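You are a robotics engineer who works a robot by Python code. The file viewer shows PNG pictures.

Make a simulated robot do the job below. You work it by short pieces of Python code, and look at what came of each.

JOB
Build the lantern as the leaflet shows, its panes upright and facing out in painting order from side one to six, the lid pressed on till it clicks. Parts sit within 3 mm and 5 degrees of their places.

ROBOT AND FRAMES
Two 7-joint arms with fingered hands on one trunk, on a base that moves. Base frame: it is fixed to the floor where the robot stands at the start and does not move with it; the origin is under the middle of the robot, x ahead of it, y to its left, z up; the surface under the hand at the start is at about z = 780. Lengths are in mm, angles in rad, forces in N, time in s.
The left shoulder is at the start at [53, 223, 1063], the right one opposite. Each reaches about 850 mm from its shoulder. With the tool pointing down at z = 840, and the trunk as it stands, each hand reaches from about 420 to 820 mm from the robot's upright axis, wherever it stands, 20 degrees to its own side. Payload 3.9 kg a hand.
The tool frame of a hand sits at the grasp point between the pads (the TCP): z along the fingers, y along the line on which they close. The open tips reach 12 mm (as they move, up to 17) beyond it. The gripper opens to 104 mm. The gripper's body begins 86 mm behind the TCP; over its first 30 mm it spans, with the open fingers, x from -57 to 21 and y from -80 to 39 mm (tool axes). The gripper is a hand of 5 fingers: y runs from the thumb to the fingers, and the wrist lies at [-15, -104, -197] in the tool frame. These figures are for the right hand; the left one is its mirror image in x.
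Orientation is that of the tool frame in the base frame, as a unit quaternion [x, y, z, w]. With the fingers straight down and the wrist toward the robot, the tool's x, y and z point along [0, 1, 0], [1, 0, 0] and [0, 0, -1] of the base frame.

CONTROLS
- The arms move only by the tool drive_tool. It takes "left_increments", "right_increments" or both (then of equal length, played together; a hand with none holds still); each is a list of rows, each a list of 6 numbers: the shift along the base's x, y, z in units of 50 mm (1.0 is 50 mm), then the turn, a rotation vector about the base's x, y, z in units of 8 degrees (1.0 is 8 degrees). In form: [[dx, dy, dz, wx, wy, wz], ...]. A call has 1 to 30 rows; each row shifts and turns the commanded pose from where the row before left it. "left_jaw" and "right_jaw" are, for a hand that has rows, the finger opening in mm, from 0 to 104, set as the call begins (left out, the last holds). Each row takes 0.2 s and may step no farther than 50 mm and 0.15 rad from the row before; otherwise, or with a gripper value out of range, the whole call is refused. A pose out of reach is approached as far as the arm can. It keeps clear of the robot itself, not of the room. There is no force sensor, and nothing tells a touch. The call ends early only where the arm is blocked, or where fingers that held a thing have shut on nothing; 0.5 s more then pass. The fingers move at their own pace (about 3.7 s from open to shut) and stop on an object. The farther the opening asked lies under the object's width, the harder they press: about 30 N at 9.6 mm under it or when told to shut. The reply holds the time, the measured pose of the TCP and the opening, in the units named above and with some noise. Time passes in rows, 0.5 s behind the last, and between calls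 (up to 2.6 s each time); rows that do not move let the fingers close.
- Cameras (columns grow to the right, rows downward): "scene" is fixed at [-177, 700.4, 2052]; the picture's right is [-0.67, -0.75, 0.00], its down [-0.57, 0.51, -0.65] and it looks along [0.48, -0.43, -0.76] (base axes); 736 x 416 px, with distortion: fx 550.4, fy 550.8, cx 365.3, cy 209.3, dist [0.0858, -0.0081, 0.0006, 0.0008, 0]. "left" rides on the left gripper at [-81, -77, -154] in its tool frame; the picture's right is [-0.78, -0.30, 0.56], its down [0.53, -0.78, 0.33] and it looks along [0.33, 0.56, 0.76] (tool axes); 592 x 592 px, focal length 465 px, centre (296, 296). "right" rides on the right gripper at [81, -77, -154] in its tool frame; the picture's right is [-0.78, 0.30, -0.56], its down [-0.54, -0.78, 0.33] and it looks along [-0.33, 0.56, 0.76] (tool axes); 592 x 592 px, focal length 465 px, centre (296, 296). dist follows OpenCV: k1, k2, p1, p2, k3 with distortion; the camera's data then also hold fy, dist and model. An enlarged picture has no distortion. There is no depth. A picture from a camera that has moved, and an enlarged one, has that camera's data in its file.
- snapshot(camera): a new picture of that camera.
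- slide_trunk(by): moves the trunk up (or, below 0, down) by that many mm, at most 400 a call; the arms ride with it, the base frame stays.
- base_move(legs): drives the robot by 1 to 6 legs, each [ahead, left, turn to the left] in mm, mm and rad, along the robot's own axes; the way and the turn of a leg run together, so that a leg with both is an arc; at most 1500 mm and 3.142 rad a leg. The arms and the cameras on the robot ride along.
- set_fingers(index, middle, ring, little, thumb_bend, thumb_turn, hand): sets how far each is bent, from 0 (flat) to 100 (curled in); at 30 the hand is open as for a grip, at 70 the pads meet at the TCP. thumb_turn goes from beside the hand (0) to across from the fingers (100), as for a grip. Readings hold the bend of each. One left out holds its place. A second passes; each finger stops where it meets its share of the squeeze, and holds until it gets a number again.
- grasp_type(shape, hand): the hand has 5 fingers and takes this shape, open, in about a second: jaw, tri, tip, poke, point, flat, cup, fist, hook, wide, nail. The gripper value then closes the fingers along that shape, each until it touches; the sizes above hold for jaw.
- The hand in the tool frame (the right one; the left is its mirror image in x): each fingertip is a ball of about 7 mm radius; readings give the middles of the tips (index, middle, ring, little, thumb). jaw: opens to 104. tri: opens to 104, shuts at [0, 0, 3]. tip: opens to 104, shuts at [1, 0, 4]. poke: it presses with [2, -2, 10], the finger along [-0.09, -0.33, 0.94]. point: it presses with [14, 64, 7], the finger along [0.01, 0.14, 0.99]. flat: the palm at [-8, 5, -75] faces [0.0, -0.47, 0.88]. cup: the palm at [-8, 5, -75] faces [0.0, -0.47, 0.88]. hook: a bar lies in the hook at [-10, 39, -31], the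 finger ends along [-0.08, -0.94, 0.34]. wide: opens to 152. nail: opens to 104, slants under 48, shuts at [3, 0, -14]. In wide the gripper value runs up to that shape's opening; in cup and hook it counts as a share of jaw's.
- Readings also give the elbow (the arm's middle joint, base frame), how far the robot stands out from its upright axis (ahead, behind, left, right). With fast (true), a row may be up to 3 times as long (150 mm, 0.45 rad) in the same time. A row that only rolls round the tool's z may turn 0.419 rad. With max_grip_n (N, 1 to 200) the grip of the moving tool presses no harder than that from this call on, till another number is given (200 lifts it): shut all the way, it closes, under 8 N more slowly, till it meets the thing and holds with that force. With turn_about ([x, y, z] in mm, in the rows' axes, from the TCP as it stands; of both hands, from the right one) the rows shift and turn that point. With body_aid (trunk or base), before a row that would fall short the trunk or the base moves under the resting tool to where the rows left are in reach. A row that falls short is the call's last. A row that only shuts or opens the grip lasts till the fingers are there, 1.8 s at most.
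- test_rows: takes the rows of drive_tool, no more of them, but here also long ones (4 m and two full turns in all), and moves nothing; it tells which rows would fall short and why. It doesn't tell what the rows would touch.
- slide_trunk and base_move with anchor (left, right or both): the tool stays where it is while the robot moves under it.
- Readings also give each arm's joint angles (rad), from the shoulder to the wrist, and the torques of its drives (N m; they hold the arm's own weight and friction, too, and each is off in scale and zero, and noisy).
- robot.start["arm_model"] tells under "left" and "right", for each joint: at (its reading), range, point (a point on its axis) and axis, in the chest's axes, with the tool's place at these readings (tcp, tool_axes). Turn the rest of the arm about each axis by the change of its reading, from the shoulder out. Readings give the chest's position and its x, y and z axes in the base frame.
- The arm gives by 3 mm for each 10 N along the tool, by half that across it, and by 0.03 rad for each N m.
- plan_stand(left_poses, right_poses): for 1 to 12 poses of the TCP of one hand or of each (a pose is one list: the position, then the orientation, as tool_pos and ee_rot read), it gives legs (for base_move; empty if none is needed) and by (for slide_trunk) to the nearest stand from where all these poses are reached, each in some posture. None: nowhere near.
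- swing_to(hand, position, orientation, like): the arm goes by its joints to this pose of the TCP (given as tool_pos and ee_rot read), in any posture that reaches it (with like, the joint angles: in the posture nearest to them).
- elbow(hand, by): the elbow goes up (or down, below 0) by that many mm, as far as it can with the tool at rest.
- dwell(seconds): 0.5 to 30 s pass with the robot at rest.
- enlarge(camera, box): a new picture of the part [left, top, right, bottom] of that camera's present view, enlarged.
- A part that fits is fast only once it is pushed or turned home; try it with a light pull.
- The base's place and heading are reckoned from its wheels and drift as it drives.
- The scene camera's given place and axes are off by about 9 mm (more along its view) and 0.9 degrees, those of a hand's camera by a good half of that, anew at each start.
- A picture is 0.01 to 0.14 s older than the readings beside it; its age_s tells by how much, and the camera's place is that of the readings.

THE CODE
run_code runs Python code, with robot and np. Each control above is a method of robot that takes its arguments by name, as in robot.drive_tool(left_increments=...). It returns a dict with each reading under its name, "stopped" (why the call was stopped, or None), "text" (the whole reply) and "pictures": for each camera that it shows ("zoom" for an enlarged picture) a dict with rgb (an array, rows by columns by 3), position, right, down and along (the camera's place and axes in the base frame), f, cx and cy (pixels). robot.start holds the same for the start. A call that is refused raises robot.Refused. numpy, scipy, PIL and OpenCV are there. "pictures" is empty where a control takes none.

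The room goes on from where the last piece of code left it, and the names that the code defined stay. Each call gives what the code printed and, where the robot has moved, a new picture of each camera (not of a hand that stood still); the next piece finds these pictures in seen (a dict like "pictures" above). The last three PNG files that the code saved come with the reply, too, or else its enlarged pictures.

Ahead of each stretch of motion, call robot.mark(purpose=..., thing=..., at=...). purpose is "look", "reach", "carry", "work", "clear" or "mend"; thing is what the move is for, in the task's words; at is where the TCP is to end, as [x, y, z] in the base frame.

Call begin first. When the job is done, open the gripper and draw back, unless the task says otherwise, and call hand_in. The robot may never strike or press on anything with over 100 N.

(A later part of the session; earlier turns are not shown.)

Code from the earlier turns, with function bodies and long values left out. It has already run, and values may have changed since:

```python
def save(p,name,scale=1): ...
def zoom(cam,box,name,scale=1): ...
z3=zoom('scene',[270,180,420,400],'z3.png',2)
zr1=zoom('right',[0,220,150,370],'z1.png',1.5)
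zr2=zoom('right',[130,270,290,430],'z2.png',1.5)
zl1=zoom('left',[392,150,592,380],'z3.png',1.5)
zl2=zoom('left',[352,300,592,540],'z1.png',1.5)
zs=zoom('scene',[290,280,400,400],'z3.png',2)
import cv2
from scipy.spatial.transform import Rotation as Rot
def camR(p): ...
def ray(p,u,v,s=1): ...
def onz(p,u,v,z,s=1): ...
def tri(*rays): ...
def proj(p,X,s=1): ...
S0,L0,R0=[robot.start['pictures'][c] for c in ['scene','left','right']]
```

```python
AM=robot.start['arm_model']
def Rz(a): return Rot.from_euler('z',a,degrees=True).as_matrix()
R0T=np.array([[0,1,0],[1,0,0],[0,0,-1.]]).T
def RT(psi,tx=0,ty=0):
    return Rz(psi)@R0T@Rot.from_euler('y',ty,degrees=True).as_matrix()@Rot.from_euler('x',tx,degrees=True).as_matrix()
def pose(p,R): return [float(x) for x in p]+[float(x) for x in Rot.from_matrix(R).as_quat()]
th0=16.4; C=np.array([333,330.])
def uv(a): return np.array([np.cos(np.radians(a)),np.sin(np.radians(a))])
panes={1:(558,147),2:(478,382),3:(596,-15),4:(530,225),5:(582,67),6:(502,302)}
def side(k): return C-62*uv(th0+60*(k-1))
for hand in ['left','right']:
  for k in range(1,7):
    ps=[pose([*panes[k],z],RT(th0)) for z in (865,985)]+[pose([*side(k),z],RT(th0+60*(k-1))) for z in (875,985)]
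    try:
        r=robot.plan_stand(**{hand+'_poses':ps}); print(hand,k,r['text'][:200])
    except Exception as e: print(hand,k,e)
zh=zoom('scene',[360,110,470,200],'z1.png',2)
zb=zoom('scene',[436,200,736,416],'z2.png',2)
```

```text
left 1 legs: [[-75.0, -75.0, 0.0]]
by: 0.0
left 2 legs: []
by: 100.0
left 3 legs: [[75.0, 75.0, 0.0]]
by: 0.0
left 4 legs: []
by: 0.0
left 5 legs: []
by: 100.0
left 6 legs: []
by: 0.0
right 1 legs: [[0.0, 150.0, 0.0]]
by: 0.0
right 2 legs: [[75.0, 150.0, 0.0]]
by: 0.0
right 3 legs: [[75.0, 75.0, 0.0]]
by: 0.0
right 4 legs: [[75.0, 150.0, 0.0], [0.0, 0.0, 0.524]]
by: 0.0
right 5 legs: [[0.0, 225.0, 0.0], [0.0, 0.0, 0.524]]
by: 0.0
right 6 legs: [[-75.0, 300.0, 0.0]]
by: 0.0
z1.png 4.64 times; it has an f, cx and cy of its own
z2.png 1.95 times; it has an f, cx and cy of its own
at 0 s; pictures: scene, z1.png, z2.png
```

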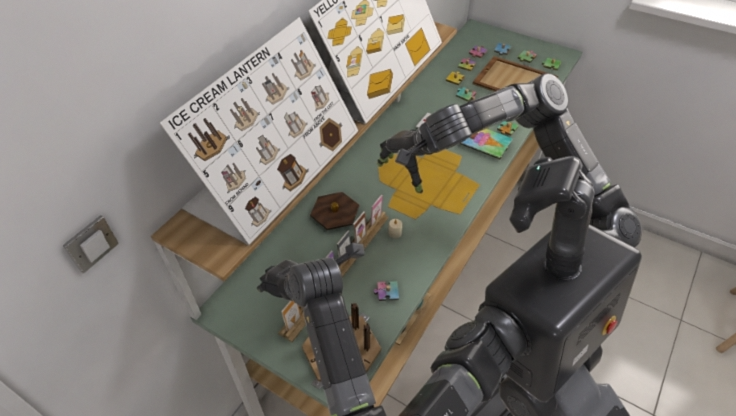

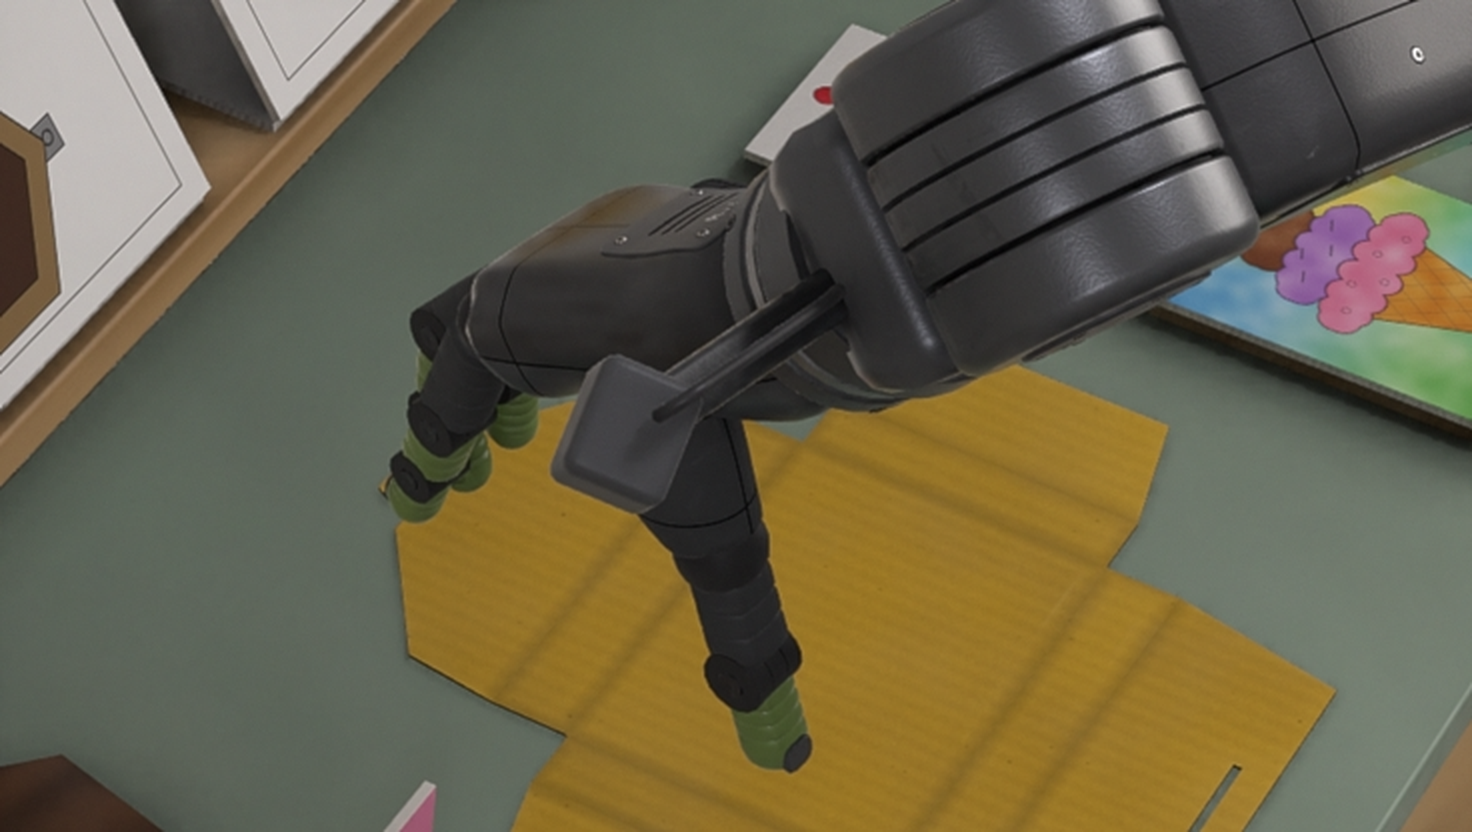

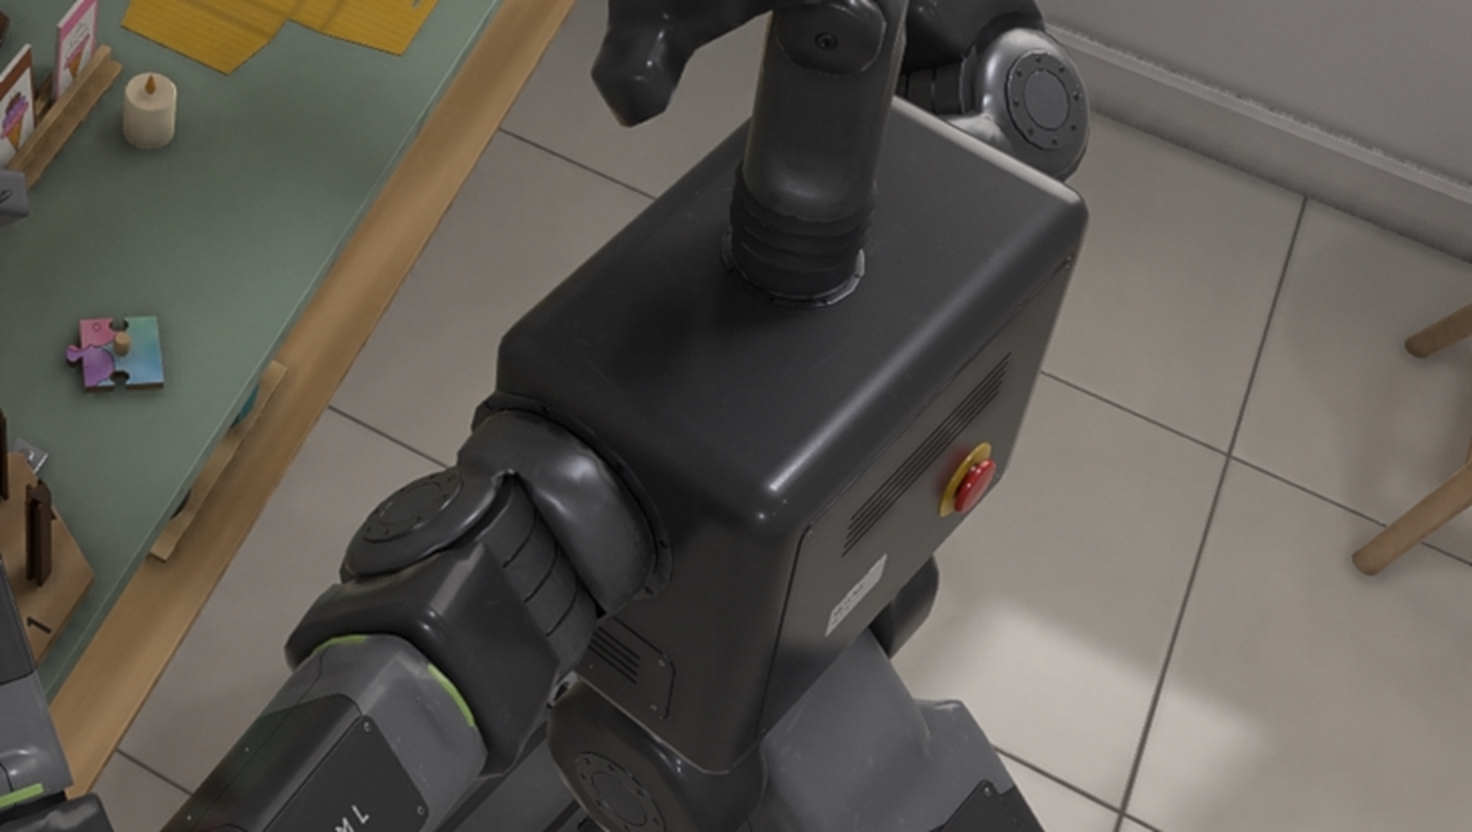

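```python
print('shelf back-left corner',tri(ray(L0,38,133),ray(z3,119,111,2)),tri(ray(L0,38,133),ray(z3,5,213,2)))
print('leaflet bottom-left',tri(ray(L0,180,134),ray(z3,369,245,2)))
print('leaflet bottom-right',tri(ray(R0,417,174),ray(S0,357,130)))
print('shelf corner', tri(ray(L0,92,262),ray(z3,276,372,2)))
def fk(hand,q,full=False):
    m=AM[hand]; R=np.eye(3); t=np.zeros(3); pts=[];axs=[]
    for i in range(7):
        a=np.array(m['axis'][i]);a=a/np.linalg.norm(a);p=np.array(m['point'][i])
        pts.append(R@p+t);axs.append(R@a)
        th=q[i]-m['at'][i];K=np.array([[0,-a[2],a[1]],[a[2],0,-a[0]],[-a[1],a[0],0]])
        Ri=np.eye(3)+np.sin(th)*K+(1-np.cos(th))*K@K
        t=R@(p-Ri@p)+t; R=R@Ri
    P=R@np.array(m['tcp'])+t; Rt=R@np.array(m['tool_axes']).T
    return (P,Rt,np.array(pts),np.array(axs)) if full else (P,Rt)
def chest(r): return np.array(r['chest position']),np.array(r['chest axes']).T
def ik(hand,q,P,R,ch,iters=60,null=0.05):
    cp,cR=ch; Pc=cR.T@(np.array(P)-cp); Rc=cR.T@R; q=np.array(q,float); rg=np.array(AM[hand]['range'])
    for it in range(iters):
        p,r,pts,axs=fk(hand,q,True)
        e=np.r_[(Pc-p)/300,Rot.from_matrix(Rc@r.T).as_rotvec()]
        J=np.r_[np.cross(axs,p-pts).T/300,axs.T]
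        Ji=J.T@np.linalg.inv(J@J.T+1e-4*np.eye(6))
        x=(q-rg.mean(1))/(np.diff(rg,axis=1)[:,0]/2)
        dq=Ji@e-(null if it<iters-4 else 0)*(np.eye(7)-Ji@J)@(x**7*4)
        dq*=min(1,0.3/max(np.abs(dq).max(),1e-9)); q=np.clip(q+dq,rg[:,0],rg[:,1])
    p,r,pts,axs=fk(hand,q,True)
    err=np.linalg.norm(np.r_[(Pc-p),300*Rot.from_matrix(Rc@r.T).as_rotvec()])
    return q,err,np.minimum(q-rg[:,0],rg[:,1]-q).min(),cR@pts[3]+cp
ch0=chest(robot.start)
qL=robot.start['left_joint angles']
for dz in [100,200]:
  ch=(ch0[0]+[0,0,dz],ch0[1]); print('dz',dz)
  for k,rot in [(1,0),(2,60),(3,120),(4,180),(4,-180),(5,-120),(6,-60)]:
    q=qL
    q,e,m,el=ik('left',q,[*panes[k],865],RT(th0),ch); s=f'{k} {rot} pick e{e:.0f} m{m:.2f} {q}'
    mm=9
    for t in np.linspace(0,1,12):
        q,e,m,el=ik('left',q,[*(np.array(panes[k])*(1-t)+t*side(k)),985],RT(th0+rot*t),ch,iters=15); mm=min(mm,m)
    q,e2,m2,el=ik('left',q,[*side(k),875],RT(th0+rot),ch)
    print(s,f'| path m{mm:.2f} above e{e:.0f} m{m:.2f} place e{e2:.0f} m{m2:.2f}',q,el.round())
```

```text
shelf back-left corner (array([ 609.26,  504.43, 1165.2 ]), [28.62, 28.62]) (array([ 656.54,  558.14, 1124.68]), [1.51, 1.51])
leaflet bottom-left (array([ 498.12,  421.91, 1130.43]), [0.92, 0.92])
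leaflet bottom-right (array([ 595.24,   35.69, 1152.87]), [1.06, 1.06])
shelf corner (array([ 468.4 ,  502.17, 1125.25]), [3.73, 3.73])
dz 100
1 0 pick e44 m0.00 [-1.15  2.57  0.93  1.81  0.93 -1.09  1.88] | path m0.00 above e142 m0.00 place e126 m0.00 [-0.6   0.83  0.39  2.51  0.4  -1.49  0.9 ] [-80. 470. 993.]
2 60 pick e0 m0.48 [ 0.59  1.24 -0.59  2.04  0.71 -1.21  1.01] | path m0.00 above e2 m0.00 place e0 m0.04 [ 1.76  0.87 -2.02  2.46  1.13 -1.93  2.96] [ 279.  461. 1162.]
3 120 pick e276 m0.00 [-1.15  2.57  1.1   1.62  1.01 -1.26  1.97] | path m0.00 above e54 m0.00 place e76 m0.00 [-0.85  2.57  0.43  1.92  2.1  -1.27  3.  ] [ 298.  394. 1299.]
4 180 pick e0 m0.09 [-1.03  2.48  0.7   1.96  0.85 -0.96  1.92] | path m0.00 above e105 m0.00 place e89 m0.00 [-0.81  2.57 -0.04  1.61  2.86 -1.18  3.  ] [ 290.  402. 1303.]
4 -180 pick e0 m0.09 [-1.03  2.48  0.7   1.96  0.85 -0.96  1.92] | path m0.17 above e0 m0.28 place e0 m0.14 [-1.01  2.28  0.63  1.57  2.32 -1.48 -2.52] [ 263.  464. 1237.]
5 -120 pick e164 m0.00 [-1.15  2.57  1.04  1.69  0.98 -1.18  1.9 ] | path m0.00 above e0 m0.47 place e0 m0.50 [-0.65  1.76  0.39  1.75  2.34 -1.21 -1.82] [ 117.  543. 1199.]
6 -60 pick e0 m0.27 [-0.87  2.3   0.48  2.04  0.75 -0.83  1.87] | path m0.17 above e0 m0.19 place e0 m0.24 [-0.51  0.81  0.77  2.27  1.47 -1.37 -0.62] [-67. 470. 984.]
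dz 200
1 0 pick e152 m0.00 [-1.15  2.57  0.75  1.72  0.74 -0.96  2.12] | path m0.00 above e162 m0.00 place e0 m0.00 [-0.12  1.43 -0.72  2.51 -0.07 -1.2   1.73] [  52.  545. 1202.]
2 60 pick e0 m0.63 [ 0.6   1.18 -0.87  1.88  0.5  -0.98  1.15] | path m0.04 above e0 m0.04 place e0 m0.01 [ 1.16  0.89 -1.73  2.28  0.7  -1.99  2.8 ] [ 240.  464. 1142.]
3 120 pick e347 m0.00 [-1.15  2.57  0.95  1.6   0.86 -1.16  2.17] | path m0.00 above e74 m0.00 place e88 m0.00 [-1.14  2.57  0.45  1.79  1.95 -1.16  3.  ] [ 327.  394. 1324.]
4 180 pick e58 m0.00 [-1.15  2.57  0.58  1.81  0.62 -0.86  2.19] | path m0.00 above e90 m0.00 place e78 m0.00 [-1.1   2.57  0.04  1.46  2.86 -1.06  3.  ] [ 321.  400. 1331.]
4 -180 pick e58 m0.00 [-1.15  2.57  0.58  1.81  0.62 -0.86  2.19] | path m0.06 above e0 m0.20 place e15 m0.00 [-1.15  2.49  0.4   1.43 -0.62  1.21  0.4 ] [ 313.  416. 1315.]
5 -120 pick e250 m0.00 [-1.15  2.57  0.87  1.64  0.82 -1.06  2.12] | path m0.00 above e0 m0.46 place e0 m0.20 [-0.95  2.14  0.11  1.6  -0.23  0.85  0.77] [ 221.  498. 1326.]
6 -60 pick e0 m0.63 [ 0.55  0.88 -0.71  1.88  0.36 -1.25  1.05] | path m0.21 above e0 m0.23 place e0 m0.40 [ 0.74  1.74 -1.45  2.11  1.89 -0.19 -0.87] [  37.  549. 1292.]
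at 0 s; pictures: none, as the robot has not moved
```

```python
for h in ['left','right']:
    P,R,pts,axs=fk(h,np.zeros(7),True); print(h,P,'\n',R,'\n',np.c_[pts,axs], '\nW in tool',R.T@(pts[5]-P))
r=robot.test_rows(right_increments=[[0,-4,-2,0,0,2],[1,0,-2,0,0,0]]); print(r)
```

```text
left [   4.5   207.54 -849.6 ] 
 [[-0.   0.8 -0.6]
 [ 1.   0.   0. ]
 [ 0.  -0.6 -0.8]] 
 [[  39.3   151.2     0.9     0.     -1.     -0.  ]
 [  39.26  220.7     1.      1.      0.      0.  ]
 [  39.3   220.97  -97.34   -0.     -0.      1.  ]
 [  59.47  221.48 -326.65    0.     -1.     -0.  ]
 [  39.54  221.66 -423.46   -0.     -0.      1.  ]
 [  39.68  222.16 -629.11    0.     -1.     -0.  ]
 [  39.64  222.18 -684.13   -0.     -0.      1.  ]] 
W in tool [  15.09 -104.46 -197.3 ]
right [   4.55 -208.51 -850.38] 
 [[-0.   0.8 -0.6]
 [ 1.   0.   0. ]
 [ 0.  -0.6 -0.8]] 
 [[  39.4  -155.9     0.2     0.     -1.     -0.  ]
 [  39.47 -225.4     0.02   -1.     -0.     -0.  ]
 [  39.45 -225.17  -98.25    0.      0.     -1.  ]
 [  59.56 -224.64 -327.6     0.     -1.     -0.  ]
 [  39.62 -224.43 -424.45    0.      0.     -1.  ]
 [  39.69 -223.98 -630.03    0.     -1.     -0.  ]
 [  39.7  -223.9  -685.04    0.      0.     -1.  ]] 
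W in tool [ -14.98 -104.44 -197.23]
{'stopped': None, 'text': 'every row is in reach\nright fingertips at the last pose, as now bent (base frame): [[535.0, -112.0, 950.0], [540.0, -128.0, 949.0], [545.0, -144.0, 953.0], [547.0, -159.0, 972.0], [424.0, -150.0, 951.0]]', 'every row is in reach': '', 'right fingertips at the last pose, as now bent (base frame)': [[535.0, -112.0, 950.0], [540.0, -128.0, 949.0], [545.0, -144.0, 953.0], [547.0, -159.0, 972.0], [424.0, -150.0, 951.0]], 'pictures': {}}
at 0 s; pictures: scene
```

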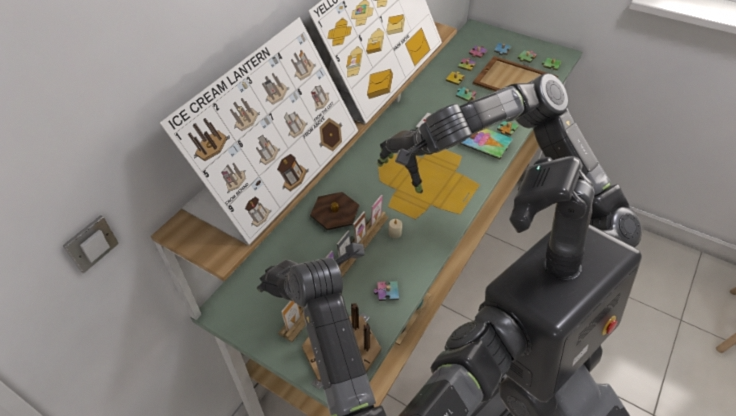

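```python
RG=np.array(AM['left']['range'])
RZ0=np.array([[0,0.799,-0.602],[1,0,0],[0,-0.602,-0.799]]); u_,s_,v_=np.linalg.svd(RZ0); RZ0=u_@v_
PH=np.radians(np.arange(-10,170,4.))
def aik(hand,P,R,ch):
    cp,cR=ch; Pc=cR.T@(np.array(P)-cp)+[0,2.3,0]; Rc=cR.T@R
    My=np.diag([1,-1,1.]);Mx=np.diag([-1,1,1.])
    if hand=='right': Pc=My@Pc; Rc=My@Rc@Mx
    W=Pc+Rc@np.array([15.0,-104.45,-197.3]); S=np.array([39.3,223,0.5])
    d=W-S;D=np.linalg.norm(d);a=np.hypot(20,327.6);b=np.hypot(20,302.4)
    c=(D*D-a*a-b*b)/(2*a*b)
    if abs(c)>1: return None
    q4=np.arccos(c)+np.arctan2(20,327.6)+np.arctan2(20,302.4)
    n=d/D; dn=np.array([0,0,-1.]);dn=dn-n*(n@dn);dn/=np.linalg.norm(dn); o=np.cross(n,dn)
    e=np.cos(PH)[:,None]*dn+np.sin(PH)[:,None]*o
    R4=Rot.from_euler('y',-q4).as_matrix()
    E0=np.array([20,0,-327.6]);W0=E0+R4@np.array([-20,0,-302.4]);n0=W0/np.linalg.norm(W0);e0=E0-n0*(n0@E0);e0/=np.linalg.norm(e0)
    B0=np.array([n0,e0,np.cross(n0,e0)]).T
    B=np.stack([np.tile(n,(len(PH),1)),e,np.cross(n,e)],2); R3=B@B0.T
    A=Rot.from_matrix(R3).as_euler('YXZ'); qa=np.c_[-A[:,0],A[:,1],A[:,2]]
    wrap=lambda x:(x+np.pi)%(2*np.pi)-np.pi
    qb=np.c_[wrap(qa[:,0]+np.pi),wrap(np.pi-qa[:,1]),wrap(qa[:,2]+np.pi)]
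    Rw=np.transpose(R3@R4,(0,2,1))@Rc@RZ0.T
    A=Rot.from_matrix(Rw).as_euler('ZYZ'); wa=np.c_[A[:,0],-A[:,1],A[:,2]]; wb=np.c_[wrap(A[:,0]+np.pi),A[:,1],wrap(A[:,2]+np.pi)]
    E=S+R3@E0
    if hand=='right':E=E@My
    return dict(qa=qa,qb=qb,q4=q4,wa=wa,wb=wb,E=E@cR.T+cp,D=D)
def marg(s,sh='qa',wr='wa'):
    if s is None: return np.full(len(PH),-1.),None
    q=np.c_[s[sh],np.full(len(PH),s['q4']),s[wr]]
    m=np.minimum(q-RG[:,0],RG[:,1]-q); m[:,3]=np.minimum(m[:,3],q[:,3]-0.35)
    return m.min(1),q
for h in ['left','right']:
    s=aik(h,robot.start[h+'_tool_pos'],RT(0),ch0); i=np.argmin(np.linalg.norm(s['E']-robot.start[h+'_elbow'],axis=1)); print(np.degrees(PH[i]),s['qa'][i],s['qb'][i],s['q4'],s['wa'][i],s['wb'][i])
def T2B(u,v): return Rz(th0)[:2,:2]@np.array([u,v])
def standch(u,v,hd,dz):
    R=Rz(hd); return (np.r_[T2B(u,v),0]+R@np.array([10.4,2.8,1068+dz]),R@ch0[1])
def job(hand,k,rot,pick=0):
    out=[(hand,[*panes[k],865],RT(th0+pick))]
    for t in (0.33,0.66,1): out.append((hand,[*(np.array(panes[k])*(1-t)+t*side(k)),975],RT(th0+pick+rot*t)))
    out.append((hand,[*side(k),875],RT(th0+pick+rot))); return out
J={'R1':job('right',1,0),'R2':job('right',2,60),'R3':job('right',3,120),'R4':job('right',4,180),'L1':job('left',1,0),'L2':job('left',2,60),'L3':job('left',3,120),'L4':job('left',4,-180),'L5':job('left',5,-120),'L6':job('left',6,-60),'R6':job('right',6,-60)}
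def score(j,ch,wr):
    m=9
    for hand,P,R in j:
        s=aik(hand,P,R,ch); ok=(PH>0.3)&(PH<2.3)
        m=min(m,max(marg(s,'qa',wr)[0][ok].max(),marg(s,'qb',wr)[0][ok].max()))
    return m
for st in [(0,0,0,0),(0,0,0,120),(0,0,16,120),(-40,100,16,0),(-40,100,16,120),(0,150,16,120),(-40,150,16,120),(-40,150,16,200),(-40,50,25,120),(-60,220,5,120)]:
    ch=standch(*st)
    print(st)
    for wr in ('wa','wb'): print('   ',wr,' '.join(f'{k}:{score(j,ch,wr):5.2f}' for k,j in J.items()))
```

```text
78.0 [-2.33  1.14  3.03] [ 0.81  2.   -0.11] 2.0025761431402596 [ 1.93 -1.32  0.36] [-1.21  1.32 -2.78]
114.00000000000001 [ 2.36  0.1  -1.35] [-0.79  3.04  1.79] 1.5263461034902652 [ 1.55 -1.79  1.42] [-1.59  1.79 -1.72]
(0, 0, 0, 0)
    wa R1:-0.24 R2:-1.00 R3:-0.17 R4:-1.00 L1:-0.31 L2: 0.01 L3: 0.01 L4: 0.18 L5: 0.37 L6: 0.20 R6:-1.00
    wb R1:-0.24 R2:-1.00 R3:-0.17 R4:-1.00 L1:-0.31 L2: 0.01 L3: 0.13 L4: 0.18 L5: 0.49 L6: 0.14 R6:-1.00
(0, 0, 0, 120)
    wa R1:-0.24 R2:-1.00 R3:-0.17 R4:-1.00 L1:-0.31 L2: 0.01 L3: 0.10 L4: 0.30 L5: 0.48 L6: 0.18 R6:-1.00
    wb R1:-0.24 R2:-1.00 R3:-0.17 R4:-1.00 L1:-0.31 L2: 0.01 L3: 0.24 L4: 0.27 L5: 0.48 L6: 0.15 R6:-1.00
(0, 0, 16, 120)
    wa R1: 0.00 R2:-0.13 R3: 0.32 R4:-1.00 L1:-0.13 L2: 0.19 L3: 0.00 L4: 0.28 L5: 0.39 L6: 0.34 R6:-1.00
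    wb R1: 0.00 R2:-0.13 R3: 0.32 R4:-1.00 L1:-0.13 L2: 0.23 L3: 0.12 L4: 0.25 L5: 0.39 L6: 0.15 R6:-1.00
(-40, 100, 16, 0)
    wa R1: 0.32 R2: 0.25 R3: 0.55 R4:-1.00 L1: 0.06 L2: 0.21 L3:-1.00 L4:-0.02 L5:-0.05 L6: 0.36 R6:-0.14
    wb R1: 0.32 R2: 0.25 R3: 0.01 R4:-1.00 L1: 0.06 L2: 0.21 L3:-1.00 L4:-0.02 L5:-0.05 L6: 0.25 R6:-0.14
(-40, 100, 16, 120)
    wa R1: 0.32 R2: 0.22 R3: 0.55 R4:-1.00 L1: 0.06 L2: 0.21 L3:-1.00 L4: 0.21 L5:-0.14 L6: 0.36 R6:-0.14
    wb R1: 0.32 R2: 0.22 R3: 0.12 R4:-1.00 L1: 0.06 L2: 0.37 L3:-1.00 L4: 0.21 L5:-0.14 L6: 0.22 R6:-0.14
(0, 150, 16, 120)
    wa R1: 0.37 R2: 0.33 R3: 0.67 R4: 0.05 L1: 0.01 L2: 0.09 L3:-1.00 L4: 0.30 L5:-1.00 L6: 0.20 R6: 0.02
    wb R1: 0.37 R2: 0.33 R3: 0.14 R4: 0.05 L1: 0.01 L2: 0.32 L3:-1.00 L4: 0.17 L5:-1.00 L6: 0.20 R6: 0.02
(-40, 150, 16, 120)
    wa R1: 0.44 R2: 0.39 R3: 0.68 R4:-1.00 L1: 0.07 L2: 0.21 L3:-1.00 L4: 0.19 L5:-1.00 L6: 0.35 R6: 0.03
    wb R1: 0.44 R2: 0.39 R3: 0.20 R4:-1.00 L1: 0.07 L2: 0.34 L3:-1.00 L4: 0.19 L5:-1.00 L6: 0.07 R6: 0.03
(-40, 150, 16, 200)
    wa R1: 0.43 R2: 0.34 R3: 0.63 R4:-1.00 L1:-0.06 L2: 0.21 L3:-1.00 L4: 0.13 L5:-1.00 L6: 0.39 R6: 0.03
    wb R1: 0.38 R2: 0.34 R3: 0.30 R4:-1.00 L1:-0.06 L2: 0.37 L3:-1.00 L4: 0.13 L5:-1.00 L6: 0.25 R6: 0.03
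(-40, 50, 25, 120)
    wa R1: 0.32 R2: 0.29 R3: 0.65 R4:-1.00 L1: 0.14 L2: 0.33 L3:-1.00 L4: 0.07 L5:-0.20 L6: 0.53 R6:-0.15
    wb R1: 0.32 R2: 0.29 R3: 0.33 R4:-1.00 L1: 0.14 L2: 0.41 L3:-1.00 L4: 0.07 L5:-0.20 L6: 0.19 R6:-0.15
(-60, 220, 5, 120)
    wa R1: 0.50 R2: 0.27 R3: 0.48 R4:-1.00 L1: 0.00 L2: 0.17 L3:-1.00 L4: 0.24 L5:-1.00 L6: 0.29 R6: 0.04
    wb R1: 0.47 R2: 0.13 R3: 0.21 R4:-1.00 L1: 0.00 L2: 0.31 L3:-1.00 L4: 0.16 L5:-1.00 L6: 0.29 R6: 0.04
at 0 s; pictures: none, as the robot has not moved
```

```python
import itertools,time
J['RC']=[('right',[545,-40,820],RT(th0+15)),('right',[*C,940],RT(th0+15)),('right',[*C,835],RT(th0+15))]
J['RL']=[('right',[690,60,815],RT(th0+0,tx=15)),('right',[*C,960],RT(th0+0,tx=15)),('right',[*C,905],RT(th0+0,tx=15))]
print(RT(0,tx=15)[:,2])
J['RL']=[('right',[690,60,815],RT(th0+15,tx=-15)),('right',[*C,960],RT(th0+30,tx=-15)),('right',[*C,905],RT(th0+30,tx=-15))]
res=[];t0=time.time()
for st in itertools.product([-40,-20,0,20],[0,40,70,100,130],[8,16,24],[0,80,160]):
    ch=standch(*st)
    sc={k:score(J[k],ch,'wa') for k in ['R1','R2','L2','R3','L4','L5','L6','RC','RL']}
    res.append((min(max(sc['R2'],sc['L2']),*[v for k,v in sc.items() if k[1]!='2']),st,sc))
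res.sort(key=lambda x:-x[0]);print(time.time()-t0)
for m,st,sc in res[:16]: print(st,' '.join(f'{k}:{v:5.2f}' for k,v in sc.items()), 'R3wb',round(score(J['R3'],standch(*st),'wb'),2))
lp=[pose(P,R) for k in ['L4','L5','L6'] for h,P,R in (J[k][0],J[k][2],J[k][3],J[k][4])]
rp=[pose(P,R) for k in ['R1','R2','R3'] for h,P,R in (J[k][0],J[k][3],J[k][4])]+[pose(*J['RL'][0][1:]),pose(*J['RC'][0][1:]),pose(*J['RC'][2][1:])]
print(robot.plan_stand(left_poses=lp,right_poses=rp)['text'])
```

```text
[-0.26  0.   -0.97]
3.347060203552246
(20, 70, 16, 80) R1: 0.17 R2: 0.21 L2: 0.06 R3: 0.57 L4: 0.29 L5: 0.19 L6: 0.18 RC: 0.33 RL: 0.45 R3wb 0.33
(0, 70, 16, 80) R1: 0.21 R2: 0.19 L2: 0.13 R3: 0.55 L4: 0.26 L5: 0.17 L6: 0.25 RC: 0.34 RL: 0.47 R3wb 0.26
(20, 70, 16, 160) R1: 0.18 R2: 0.19 L2: 0.07 R3: 0.55 L4: 0.38 L5: 0.16 L6: 0.19 RC: 0.34 RL: 0.47 R3wb 0.34
(20, 70, 16, 0) R1: 0.18 R2: 0.22 L2: 0.13 R3: 0.56 L4: 0.15 L5: 0.20 L6: 0.17 RC: 0.33 RL: 0.45 R3wb 0.24
(-40, 40, 16, 160) R1: 0.16 R2:-0.11 L2: 0.25 R3: 0.34 L4: 0.26 L5: 0.15 L6: 0.43 RC: 0.26 RL: 0.41 R3wb 0.32
(-20, 40, 16, 160) R1: 0.14 R2:-0.02 L2: 0.19 R3: 0.39 L4: 0.30 L5: 0.20 L6: 0.36 RC: 0.27 RL: 0.40 R3wb 0.39
(-40, 100, 8, 80) R1: 0.20 R2: 0.01 L2: 0.14 R3: 0.34 L4: 0.24 L5: 0.21 L6: 0.26 RC: 0.30 RL: 0.44 R3wb 0.14
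(-40, 40, 16, 80) R1: 0.16 R2:-0.01 L2: 0.26 R3: 0.38 L4: 0.14 L5: 0.20 L6: 0.42 RC: 0.27 RL: 0.40 R3wb 0.21
(-20, 100, 8, 0) R1: 0.19 R2: 0.07 L2: 0.15 R3: 0.37 L4: 0.14 L5: 0.25 L6: 0.19 RC: 0.30 RL: 0.44 R3wb 0.04
(-20, 40, 16, 80) R1: 0.14 R2: 0.04 L2: 0.21 R3: 0.42 L4: 0.20 L5: 0.24 L6: 0.35 RC: 0.26 RL: 0.39 R3wb 0.28
(-40, 100, 8, 160) R1: 0.21 R2:-0.06 L2: 0.14 R3: 0.29 L4: 0.32 L5: 0.14 L6: 0.27 RC: 0.30 RL: 0.24 R3wb 0.22
(0, 0, 24, 80) R1: 0.14 R2: 0.14 L2: 0.27 R3: 0.54 L4: 0.15 L5: 0.20 L6: 0.44 RC: 0.28 RL: 0.39 R3wb 0.3
(0, 0, 24, 160) R1: 0.14 R2: 0.09 L2: 0.26 R3: 0.51 L4: 0.28 L5: 0.17 L6: 0.45 RC: 0.28 RL: 0.40 R3wb 0.29
(-20, 130, 8, 0) R1: 0.28 R2: 0.18 L2: 0.14 R3: 0.46 L4: 0.14 L5: 0.13 L6: 0.17 RC: 0.39 RL: 0.50 R3wb 0.12
(-20, 70, 16, 80) R1: 0.23 R2: 0.16 L2: 0.18 R3: 0.51 L4: 0.20 L5: 0.13 L6: 0.32 RC: 0.35 RL: 0.48 R3wb 0.19
(-20, 0, 24, 160) R1: 0.16 R2: 0.04 L2: 0.30 R3: 0.48 L4: 0.21 L5: 0.13 L6: 0.52 RC: 0.29 RL: 0.42 R3wb 0.32
legs: [[75.0, 75.0, 0.0], [0.0, 0.0, 0.262]]
by: 100.0
at 0 s; pictures: scene
```

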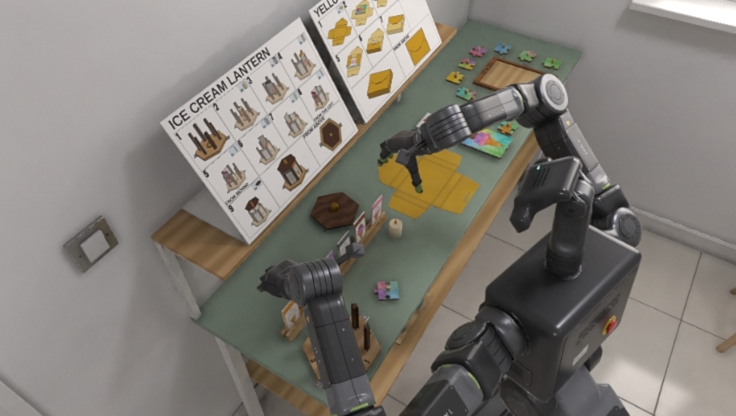

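```python
def emu(P,R,st):
    cp,cR=standch(*st); M=ch0[1]@cR.T
    return ch0[0]+M@(np.array(P,float)-cp),M@R
def torows(P0,Rr0,wps):
    rows=[]
    for P,R in wps:
        rows.append([float(x) for x in np.r_[(np.array(P)-P0)/50,np.degrees(Rot.from_matrix(R@Rr0.T).as_rotvec())/8]]);P0=np.array(P,float);Rr0=R
    return rows
def cur(r,h): return np.array(r[h+'_tool_pos'],float),Rot.from_quat(r[h+'_ee_rot']).as_matrix()
def TB(u,v,z): return np.r_[T2B(u,v),z]
parkL=(TB(400,560,1100),RT(th0-10)); parkR=(TB(450,-330,1000),RT(th0+15))
for st in [(0,70,16.4,100),(20,70,16.4,100),(20,100,16.4,100),(0,150,16.4,100),(0,20,16.4,100)]:
  print(st)
  for k in ['RC','R1','R2','R3','RL','L2','L4','L5','L6']:
    j=J[k];h=j[0][0];o='left' if h=='right' else 'right'
    P,R=j[0][1:]; pre=(np.array(P)+TB(-60,0,80),R)
    w=[parkR if h=='right' else parkL,pre,(P,R),(np.array(P)+TB(0,0,35),R)]+[(x[1],x[2]) for x in j[1:]]
    wo=[parkL if h=='right' else parkR]*len(w)
    try:
        r=robot.test_rows(**{h+'_increments':torows(*cur(robot.start,h),[emu(*x,st) for x in w]),o+'_increments':torows(*cur(robot.start,o),[emu(*x,st) for x in wo])})
        print('  ',k,r['text'].split('fingertips')[0][:330].replace('\n',' | '))
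    except Exception as e: print('  ',k,e)
```

```text
(0, 70, 16.4, 100)
   RC every row is in reach | left 
   R1 every row is in reach | left 
   R2 every row is in reach | left 
   R3 right hand would fall short: row 6, 7, 8 (row 6: joint 7 at its end (1 is at the shoulder); short by 65.0 mm and 0.419 rad; another posture of the arm reaches the last pose; with body_aid the robot looks for a place from which the rows are in reach) | left 
   RL every row is in reach | left 
   L2 every row is in reach | left 
   L4 every row is in reach | left 
   L5 every row is in reach | left 
   L6 every row is in reach | left 
(20, 70, 16.4, 100)
   RC every row is in reach | left 
   R1 every row is in reach | left 
   R2 every row is in reach | left 
   R3 right hand would fall short: row 6, 7, 8 (row 6: joint 7 at its end (1 is at the shoulder); short by 65.0 mm and 0.384 rad; another posture of the arm reaches the last pose; with body_aid the robot looks for a place from which the rows are in reach) | left 
   RL every row is in reach | left 
   L2 every row is in reach | left 
   L4 every row is in reach | left 
   L5 every row is in reach | left 
   L6 every row is in reach | left 
(20, 100, 16.4, 100)
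   RC right hand would fall short: row 1 (row 1: joint 7 at its end (1 is at the shoulder); short by 11.0 mm and 0.017 rad; another posture of the arm reaches the last pose; with body_aid the robot looks for a place from which the rows are in reach) | left 
   R1 right hand would fall short: row 1 (row 1: joint 7 at its end (1 is at the shoulder); short by 11.0 mm and 0.017 rad; another posture of the arm reaches the last pose; with body_aid the robot looks for a place from which the rows are in reach) | left 
   R2 right hand would fall short: row 1 (row 1: joint 7 at its end (1 is at the shoulder); short by 11.0 mm and 0.017 rad; another posture of the arm reaches the last pose; with body_aid the robot looks for a place from which the rows are in reach) | left 
   R3 right hand would fall short: row 1, 6, 7, 8 (row 1: joint 7 at its end (1 is at the shoulder); short by 11.0 mm and 0.017 rad; another posture of the arm reaches the last pose; with body_aid the robot looks for a place from which the rows are in reach) | left 
   RL right hand would fall short: row 1 (row 1: joint 7 at its end (1 is at the shoulder); short by 11.0 mm and 0.017 rad; another posture of the arm reaches the last pose; with body_aid the robot looks for a place from which the rows are in reach) | left 
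   L2 right hand would fall short: row 1, 2, 3, 4, 5, 6, 7, 8 (row 1: joint 7 at its end (1 is at the shoulder); short by 11.0 mm and 0.017 rad; another posture of the arm reaches the last pose; with body_aid the robot looks for a place from which the rows are in reach) | left 
   L4 right hand would fall short: row 1, 2, 3, 4, 5, 6, 7, 8 (row 1: joint 7 at its end (1 is at the shoulder); short by 11.0 mm and 0.017 rad; another posture of the arm reaches the last pose; with body_aid the robot looks for a place from which the rows are in reach) | left 
   L5 right hand would fall short: row 1, 2, 3, 4, 5, 6, 7, 8 (row 1: joint 7 at its end (1 is at the shoulder); short by 11.0 mm and 0.017 rad; another posture of the arm reaches the last pose; with body_aid the robot looks for a place from which the rows are in reach) | left 
   L6 right hand would fall short: row 1, 2, 3, 4, 5, 6, 7, 8 (row 1: joint 7 at its end (1 is at the shoulder); short by 11.0 mm and 0.017 rad; another posture of the arm reaches the last pose; with body_aid the robot looks for a place from which the rows are in reach) | left 
(0, 150, 16.4, 100)
   RC right hand would fall short: row 1, 2 (row 1: joint 7 at its end (1 is at the shoulder); short by 59.0 mm and 0.035 rad; another posture of the arm reaches the last pose; with body_aid the robot looks for a place from which the rows are in reach) | left 
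   R1 right hand would fall short: row 1 (row 1: joint 7 at its end (1 is at the shoulder); short by 59.0 mm and 0.035 rad; another posture of the arm reaches the last pose; with body_aid the robot looks for a place from which the rows are in reach) | left 
   R2 right hand would fall short: row 1 (row 1: joint 7 at its end (1 is at the shoulder); short by 59.0 mm and 0.035 rad; another posture of the arm reaches the last pose; with body_aid the robot looks for a place from which the rows are in reach) | left 
   R3 right hand would fall short: row 1, 6, 7, 8 (row 1: joint 7 at its end (1 is at the shoulder); short by 59.0 mm and 0.035 rad; another posture of the arm reaches the last pose; with body_aid the robot looks for a place from which the rows are in reach) | left 
   RL right hand would fall short: row 1, 2 (row 1: joint 7 at its end (1 is at the shoulder); short by 59.0 mm and 0.035 rad; another posture of the arm reaches the last pose; with body_aid the robot looks for a place from which the rows are in reach) | left 
   L2 right hand would fall short: row 1, 2, 3, 4, 5, 6, 7, 8 (row 1: joint 7 at its end (1 is at the shoulder); short by 59.0 mm and 0.035 rad; another posture of the arm reaches the last pose; with body_aid the robot looks for a place from which the rows are in reach) | left 
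   L4 right hand would fall short: row 1, 2, 3, 4, 5, 6, 7, 8 (row 1: joint 7 at its end (1 is at the shoulder); short by 59.0 mm and 0.035 rad; another posture of the arm reaches the last pose; with body_aid the robot looks for a place from which the rows are in reach) | left 
   L5 left hand would fall short: row 2, 3, 4 (row 2: joint 2 at its end (1 is at the shoulder); short by 19.0 mm and 0.0 rad; another posture of the arm reaches the last pose; with body_aid the robot looks for a place from which the rows are in reach) | right hand would fall short: row 1, 2, 3, 4, 5, 6, 7, 8 (row 1: joint 7 at its end 
   L6 right hand would fall short: row 1, 2, 3, 4, 5, 6, 7, 8 (row 1: joint 7 at its end (1 is at the shoulder); short by 59.0 mm and 0.035 rad; another posture of the arm reaches the last pose; with body_aid the robot looks for a place from which the rows are in reach) | left 
(0, 20, 16.4, 100)
   RC every row is in reach | left 
   R1 every row is in reach | left 
   R2 every row is in reach | left 
   R3 right hand would fall short: row 6, 7, 8 (row 6: joint 7 at its end (1 is at the shoulder); short by 57.0 mm and 0.332 rad; another posture of the arm reaches the last pose; with body_aid the robot looks for a place from which the rows are in reach) | left 
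   RL every row is in reach | left 
   L2 every row is in reach | left 
   L4 every row is in reach | left 
   L5 every row is in reach | left 
   L6 every row is in reach | left
at 0 s; pictures: scene
```

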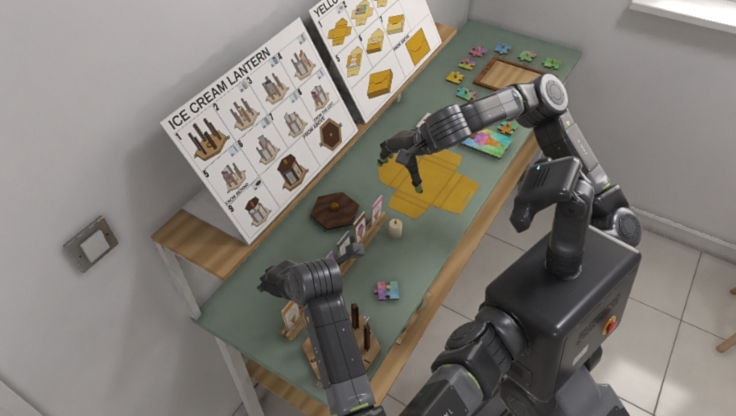

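```python
ST=dict(robot.start); LOG=[]
def upd(r,show=True):
    for k,v in r.items():
        if k!='pictures': ST[k]=v
    LOG.append(r)
    if r.get('stopped'): print('STOPPED',r['stopped'])
    return r
def rep(h):
    P,R=cur(ST,h); print(h,'t',ST['time'],'pos',P,'tab',Rz(-th0)@P,'psi',round(np.degrees(np.arctan2(R[1,1],R[0,1])),2),'z',R[:,2].round(3).tolist(),'gap',ST[h+'_finger_gap'],'\n  q',ST[h+'_joint angles'],'elbow',ST[h+'_elbow'],'\n  bend',ST[h+'_bend'],'tips',ST[h+'_fingertips'],'\n  tq',ST[h+'_joint torques'])
ps=[robot.snapshot(camera='right') for i in range(6)]
print(ps[0].keys())
print(np.array([p['pictures']['right']['position'] for p in ps])); print(np.array([p['pictures']['right']['along'] for p in ps])*1000)
robot.mark(purpose='reach',thing='candle',at=[545,-40,820])
r=upd(robot.slide_trunk(by=100)); print(r['text'])
R1=robot.snapshot(camera='right')['pictures']['right'];L1=robot.snapshot(camera='left')['pictures']['left']
r=upd(robot.base_move(legs=[[-10,72,0.291]])); print(r['text'])
```

```text
dict_keys(['stopped', 'text', 'taken', 'pictures'])
[[ 354.5  148.8 1305.8]
 [ 354.5  148.8 1305.8]
 [ 354.5  148.8 1305.8]
 [ 354.5  148.8 1305.8]
 [ 354.5  148.8 1305.8]
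 [ 354.5  148.8 1305.8]]
[[ 555.5 -335.3 -760.9]
 [ 555.5 -335.3 -760.9]
 [ 555.5 -335.3 -760.9]
 [ 555.5 -335.3 -760.9]
 [ 555.5 -335.3 -760.9]
 [ 555.5 -335.3 -760.9]]
time: 1.8
left_tool_pos: [360.0, 420.8, 1196.3]
left_ee_rot: [0.707, 0.707, 0.001, 0.0]
left_finger_gap: 103.6
left_shape: jaw
left_bend: [30.0, 30.0, 30.0, 30.0, 30.0, 97.0]
left_fingertips: [[-6.2, 58.2, 2.6], [10.9, 58.4, 3.9], [28.0, 60.7, 0.2], [43.2, 56.9, -19.8], [0.7, -59.2, 1.7]]
left_joint angles: [0.468, 1.868, 0.143, 1.955, 1.808, -1.386, 0.414]
left_joint torques: [5.85, 11.68, 5.61, -2.67, -0.13, 0.81, 0.04]
left_elbow: [-3.0, 534.1, 1267.8]
right_tool_pos: [431.3, 67.9, 1251.6]
right_ee_rot: [0.706, 0.708, 0.001, 0.0]
right_finger_gap: 103.6
right_shape: jaw
right_bend: [30.0, 30.0, 30.0, 30.0, 30.0, 97.0]
right_fingertips: [[6.5, 58.0, 2.4], [-11.0, 58.5, 3.9], [-27.9, 58.8, -0.3], [-42.7, 57.4, -18.8], [0.3, -58.8, 1.4]]
right_joint angles: [2.217, 0.105, -1.389, 1.47, -1.632, 1.74, -1.784]
right_joint torques: [17.75, 4.6, 7.38, -4.38, -0.89, -0.28, 0.13]
right_elbow: [290.3, -238.3, 1357.0]
trunk travel left (down, up): [-286.0, 105.0]
robot x, y, heading: [4.0, -1.0, -0.005]
stands out: [507.0, 376.0, 612.0, 298.0]
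chest position: [-17.2, 2.9, 1169.9]
chest axes: [[0.9991, -0.0001, -0.0424], [0.0, 1.0, -0.0024], [0.0424, 0.0024, 0.9991]]
time: 3.9
left_tool_pos: [203.0, 574.1, 1198.3]
left_ee_rot: [0.597, 0.802, 0.0, 0.0]
left_finger_gap: 103.6
left_shape: jaw
left_bend: [30.0, 30.0, 30.0, 30.0, 30.0, 97.0]
left_fingertips: [[-6.2, 58.2, 2.6], [10.9, 58.4, 3.9], [28.0, 60.7, 0.2], [43.2, 56.9, -19.8], [0.7, -59.2, 1.7]]
left_joint angles: [0.463, 1.871, 0.147, 1.953, 1.812, -1.384, 0.414]
left_joint torques: [5.82, 10.95, 5.4, -3.11, -0.23, 0.68, -0.07]
left_elbow: [-174.2, 581.0, 1267.0]
right_tool_pos: [373.0, 256.8, 1252.7]
right_ee_rot: [0.597, 0.802, 0.0, 0.0]
right_finger_gap: 103.6
right_shape: jaw
right_bend: [30.0, 30.0, 30.0, 30.0, 30.0, 97.0]
right_fingertips: [[6.5, 58.0, 2.4], [-11.0, 58.5, 3.9], [-27.9, 58.8, -0.3], [-42.7, 57.4, -18.8], [0.3, -58.8, 1.4]]
right_joint angles: [2.218, 0.105, -1.388, 1.468, -1.63, 1.742, -1.787]
right_joint torques: [16.64, 3.63, 7.22, -4.2, -1.02, -0.42, 0.21]
right_elbow: [322.6, -76.2, 1359.5]
trunk travel left (down, up): [-286.0, 106.0]
robot x, y, heading: [-20.0, 69.9, 0.291]
stands out: [507.0, 376.0, 611.0, 299.0]
chest position: [-37.6, 66.8, 1170.4]
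chest axes: [[0.9569, 0.2873, -0.0419], [-0.2876, 0.9577, -0.0018], [0.0396, 0.0138, 0.9991]]
at 4 s; pictures: scene, right, left
```

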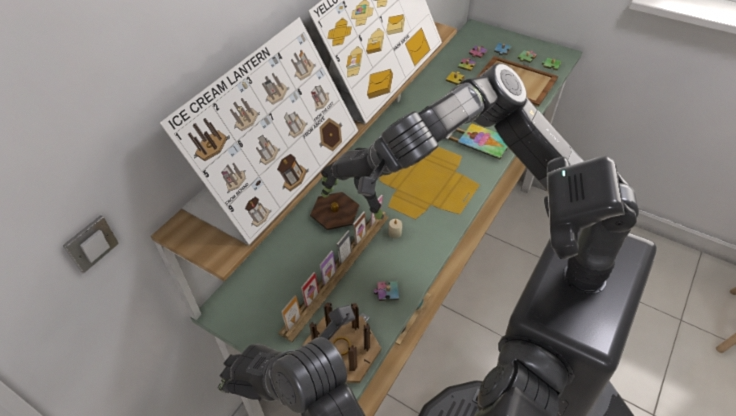

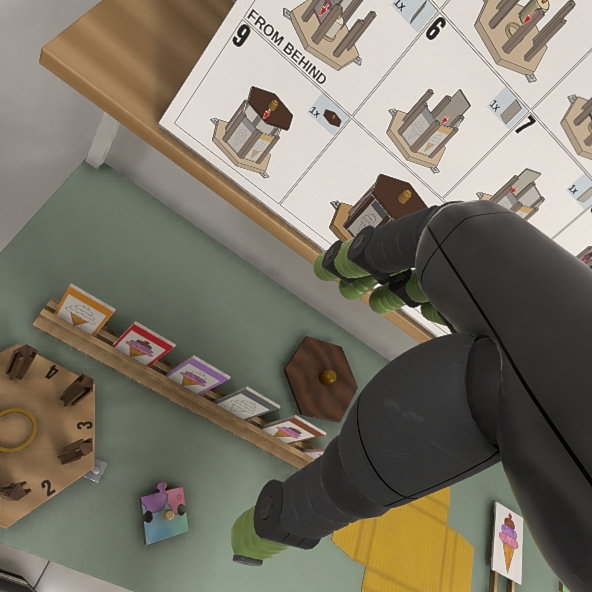

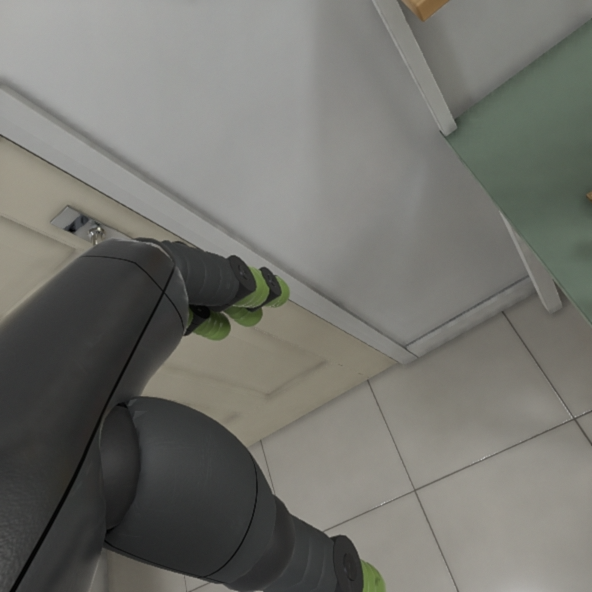

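```python
import datetime; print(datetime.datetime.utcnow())
t0=time.time()
def mosaic(cam,n=3):
    base=robot.snapshot(camera=cam)['pictures'][cam]; W=592; k=n-0.1; w=W/k
    f=base['f']*k; big=np.zeros((int(W*k)+1,int(W*k)+1,3),np.uint8); c=W*k/2
    for y in np.linspace(0,W-w,n):
        for x in np.linspace(0,W-w,n):
            p=robot.enlarge(camera=cam,box=[float(x),float(y),float(x+w),float(y+w)])['pictures']['zoom']
            s=f/p['f']; M=np.array([[s,0,c-0.5-s*(p['cx']-0.5)],[0,s,c-0.5-s*(p['cy']-0.5)]])
            im=cv2.warpAffine(p['rgb'],M,big.shape[1::-1],flags=cv2.INTER_CUBIC,borderMode=cv2.BORDER_REPLICATE); m=cv2.warpAffine(np.ones((W,W),np.uint8),M,big.shape[1::-1],flags=cv2.INTER_NEAREST)>0
            big[m]=im[m]
    out=dict(base); out.update(rgb=big,f=f,cx=c,cy=c); return out
VA=mosaic('right'); print(time.time()-t0)
save(VA,'z1.png')
sA=zoom('scene',[270,270,400,390],'z2.png',2)
sB=zoom('scene',[300,180,420,270],'z3.png',2)
for b in ([0,0,148,148],[148,148,296,296],[100,100,200,200]):
    p=robot.enlarge(camera='right',box=b)['pictures']['zoom'];print(b,p['f'],p['cx'],p['cy'],p['position'])
print(seen['right']['position'],LOG[-1]['pictures']['right']['position'])
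```

```text
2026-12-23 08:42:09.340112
15.737382173538208
z2.png 3.51 times; it has an f, cx and cy of its own
z3.png 4.63 times; it has an f, cx and cy of its own
[0, 0, 148, 148] 1861.5 1184.0 1184.0 [ 275.   313.2 1406.3]
[148, 148, 296, 296] 1861.5 592.0 592.0 [ 275.   313.2 1406.3]
[100, 100, 200, 200] 2755.0 1160.3 1160.3 [ 275.   313.2 1406.3]
Traceback (most recent call last):
  File "code14", line 19, in <module>
    print(seen['right']['position'],LOG[-1]['pictures']['right']['position'])
                                    ~~~~~~~~~~~~~~~~~~~^^^^^^^^^
KeyError: 'right'
at 4 s; pictures: z1.png, z2.png, z3.png
```

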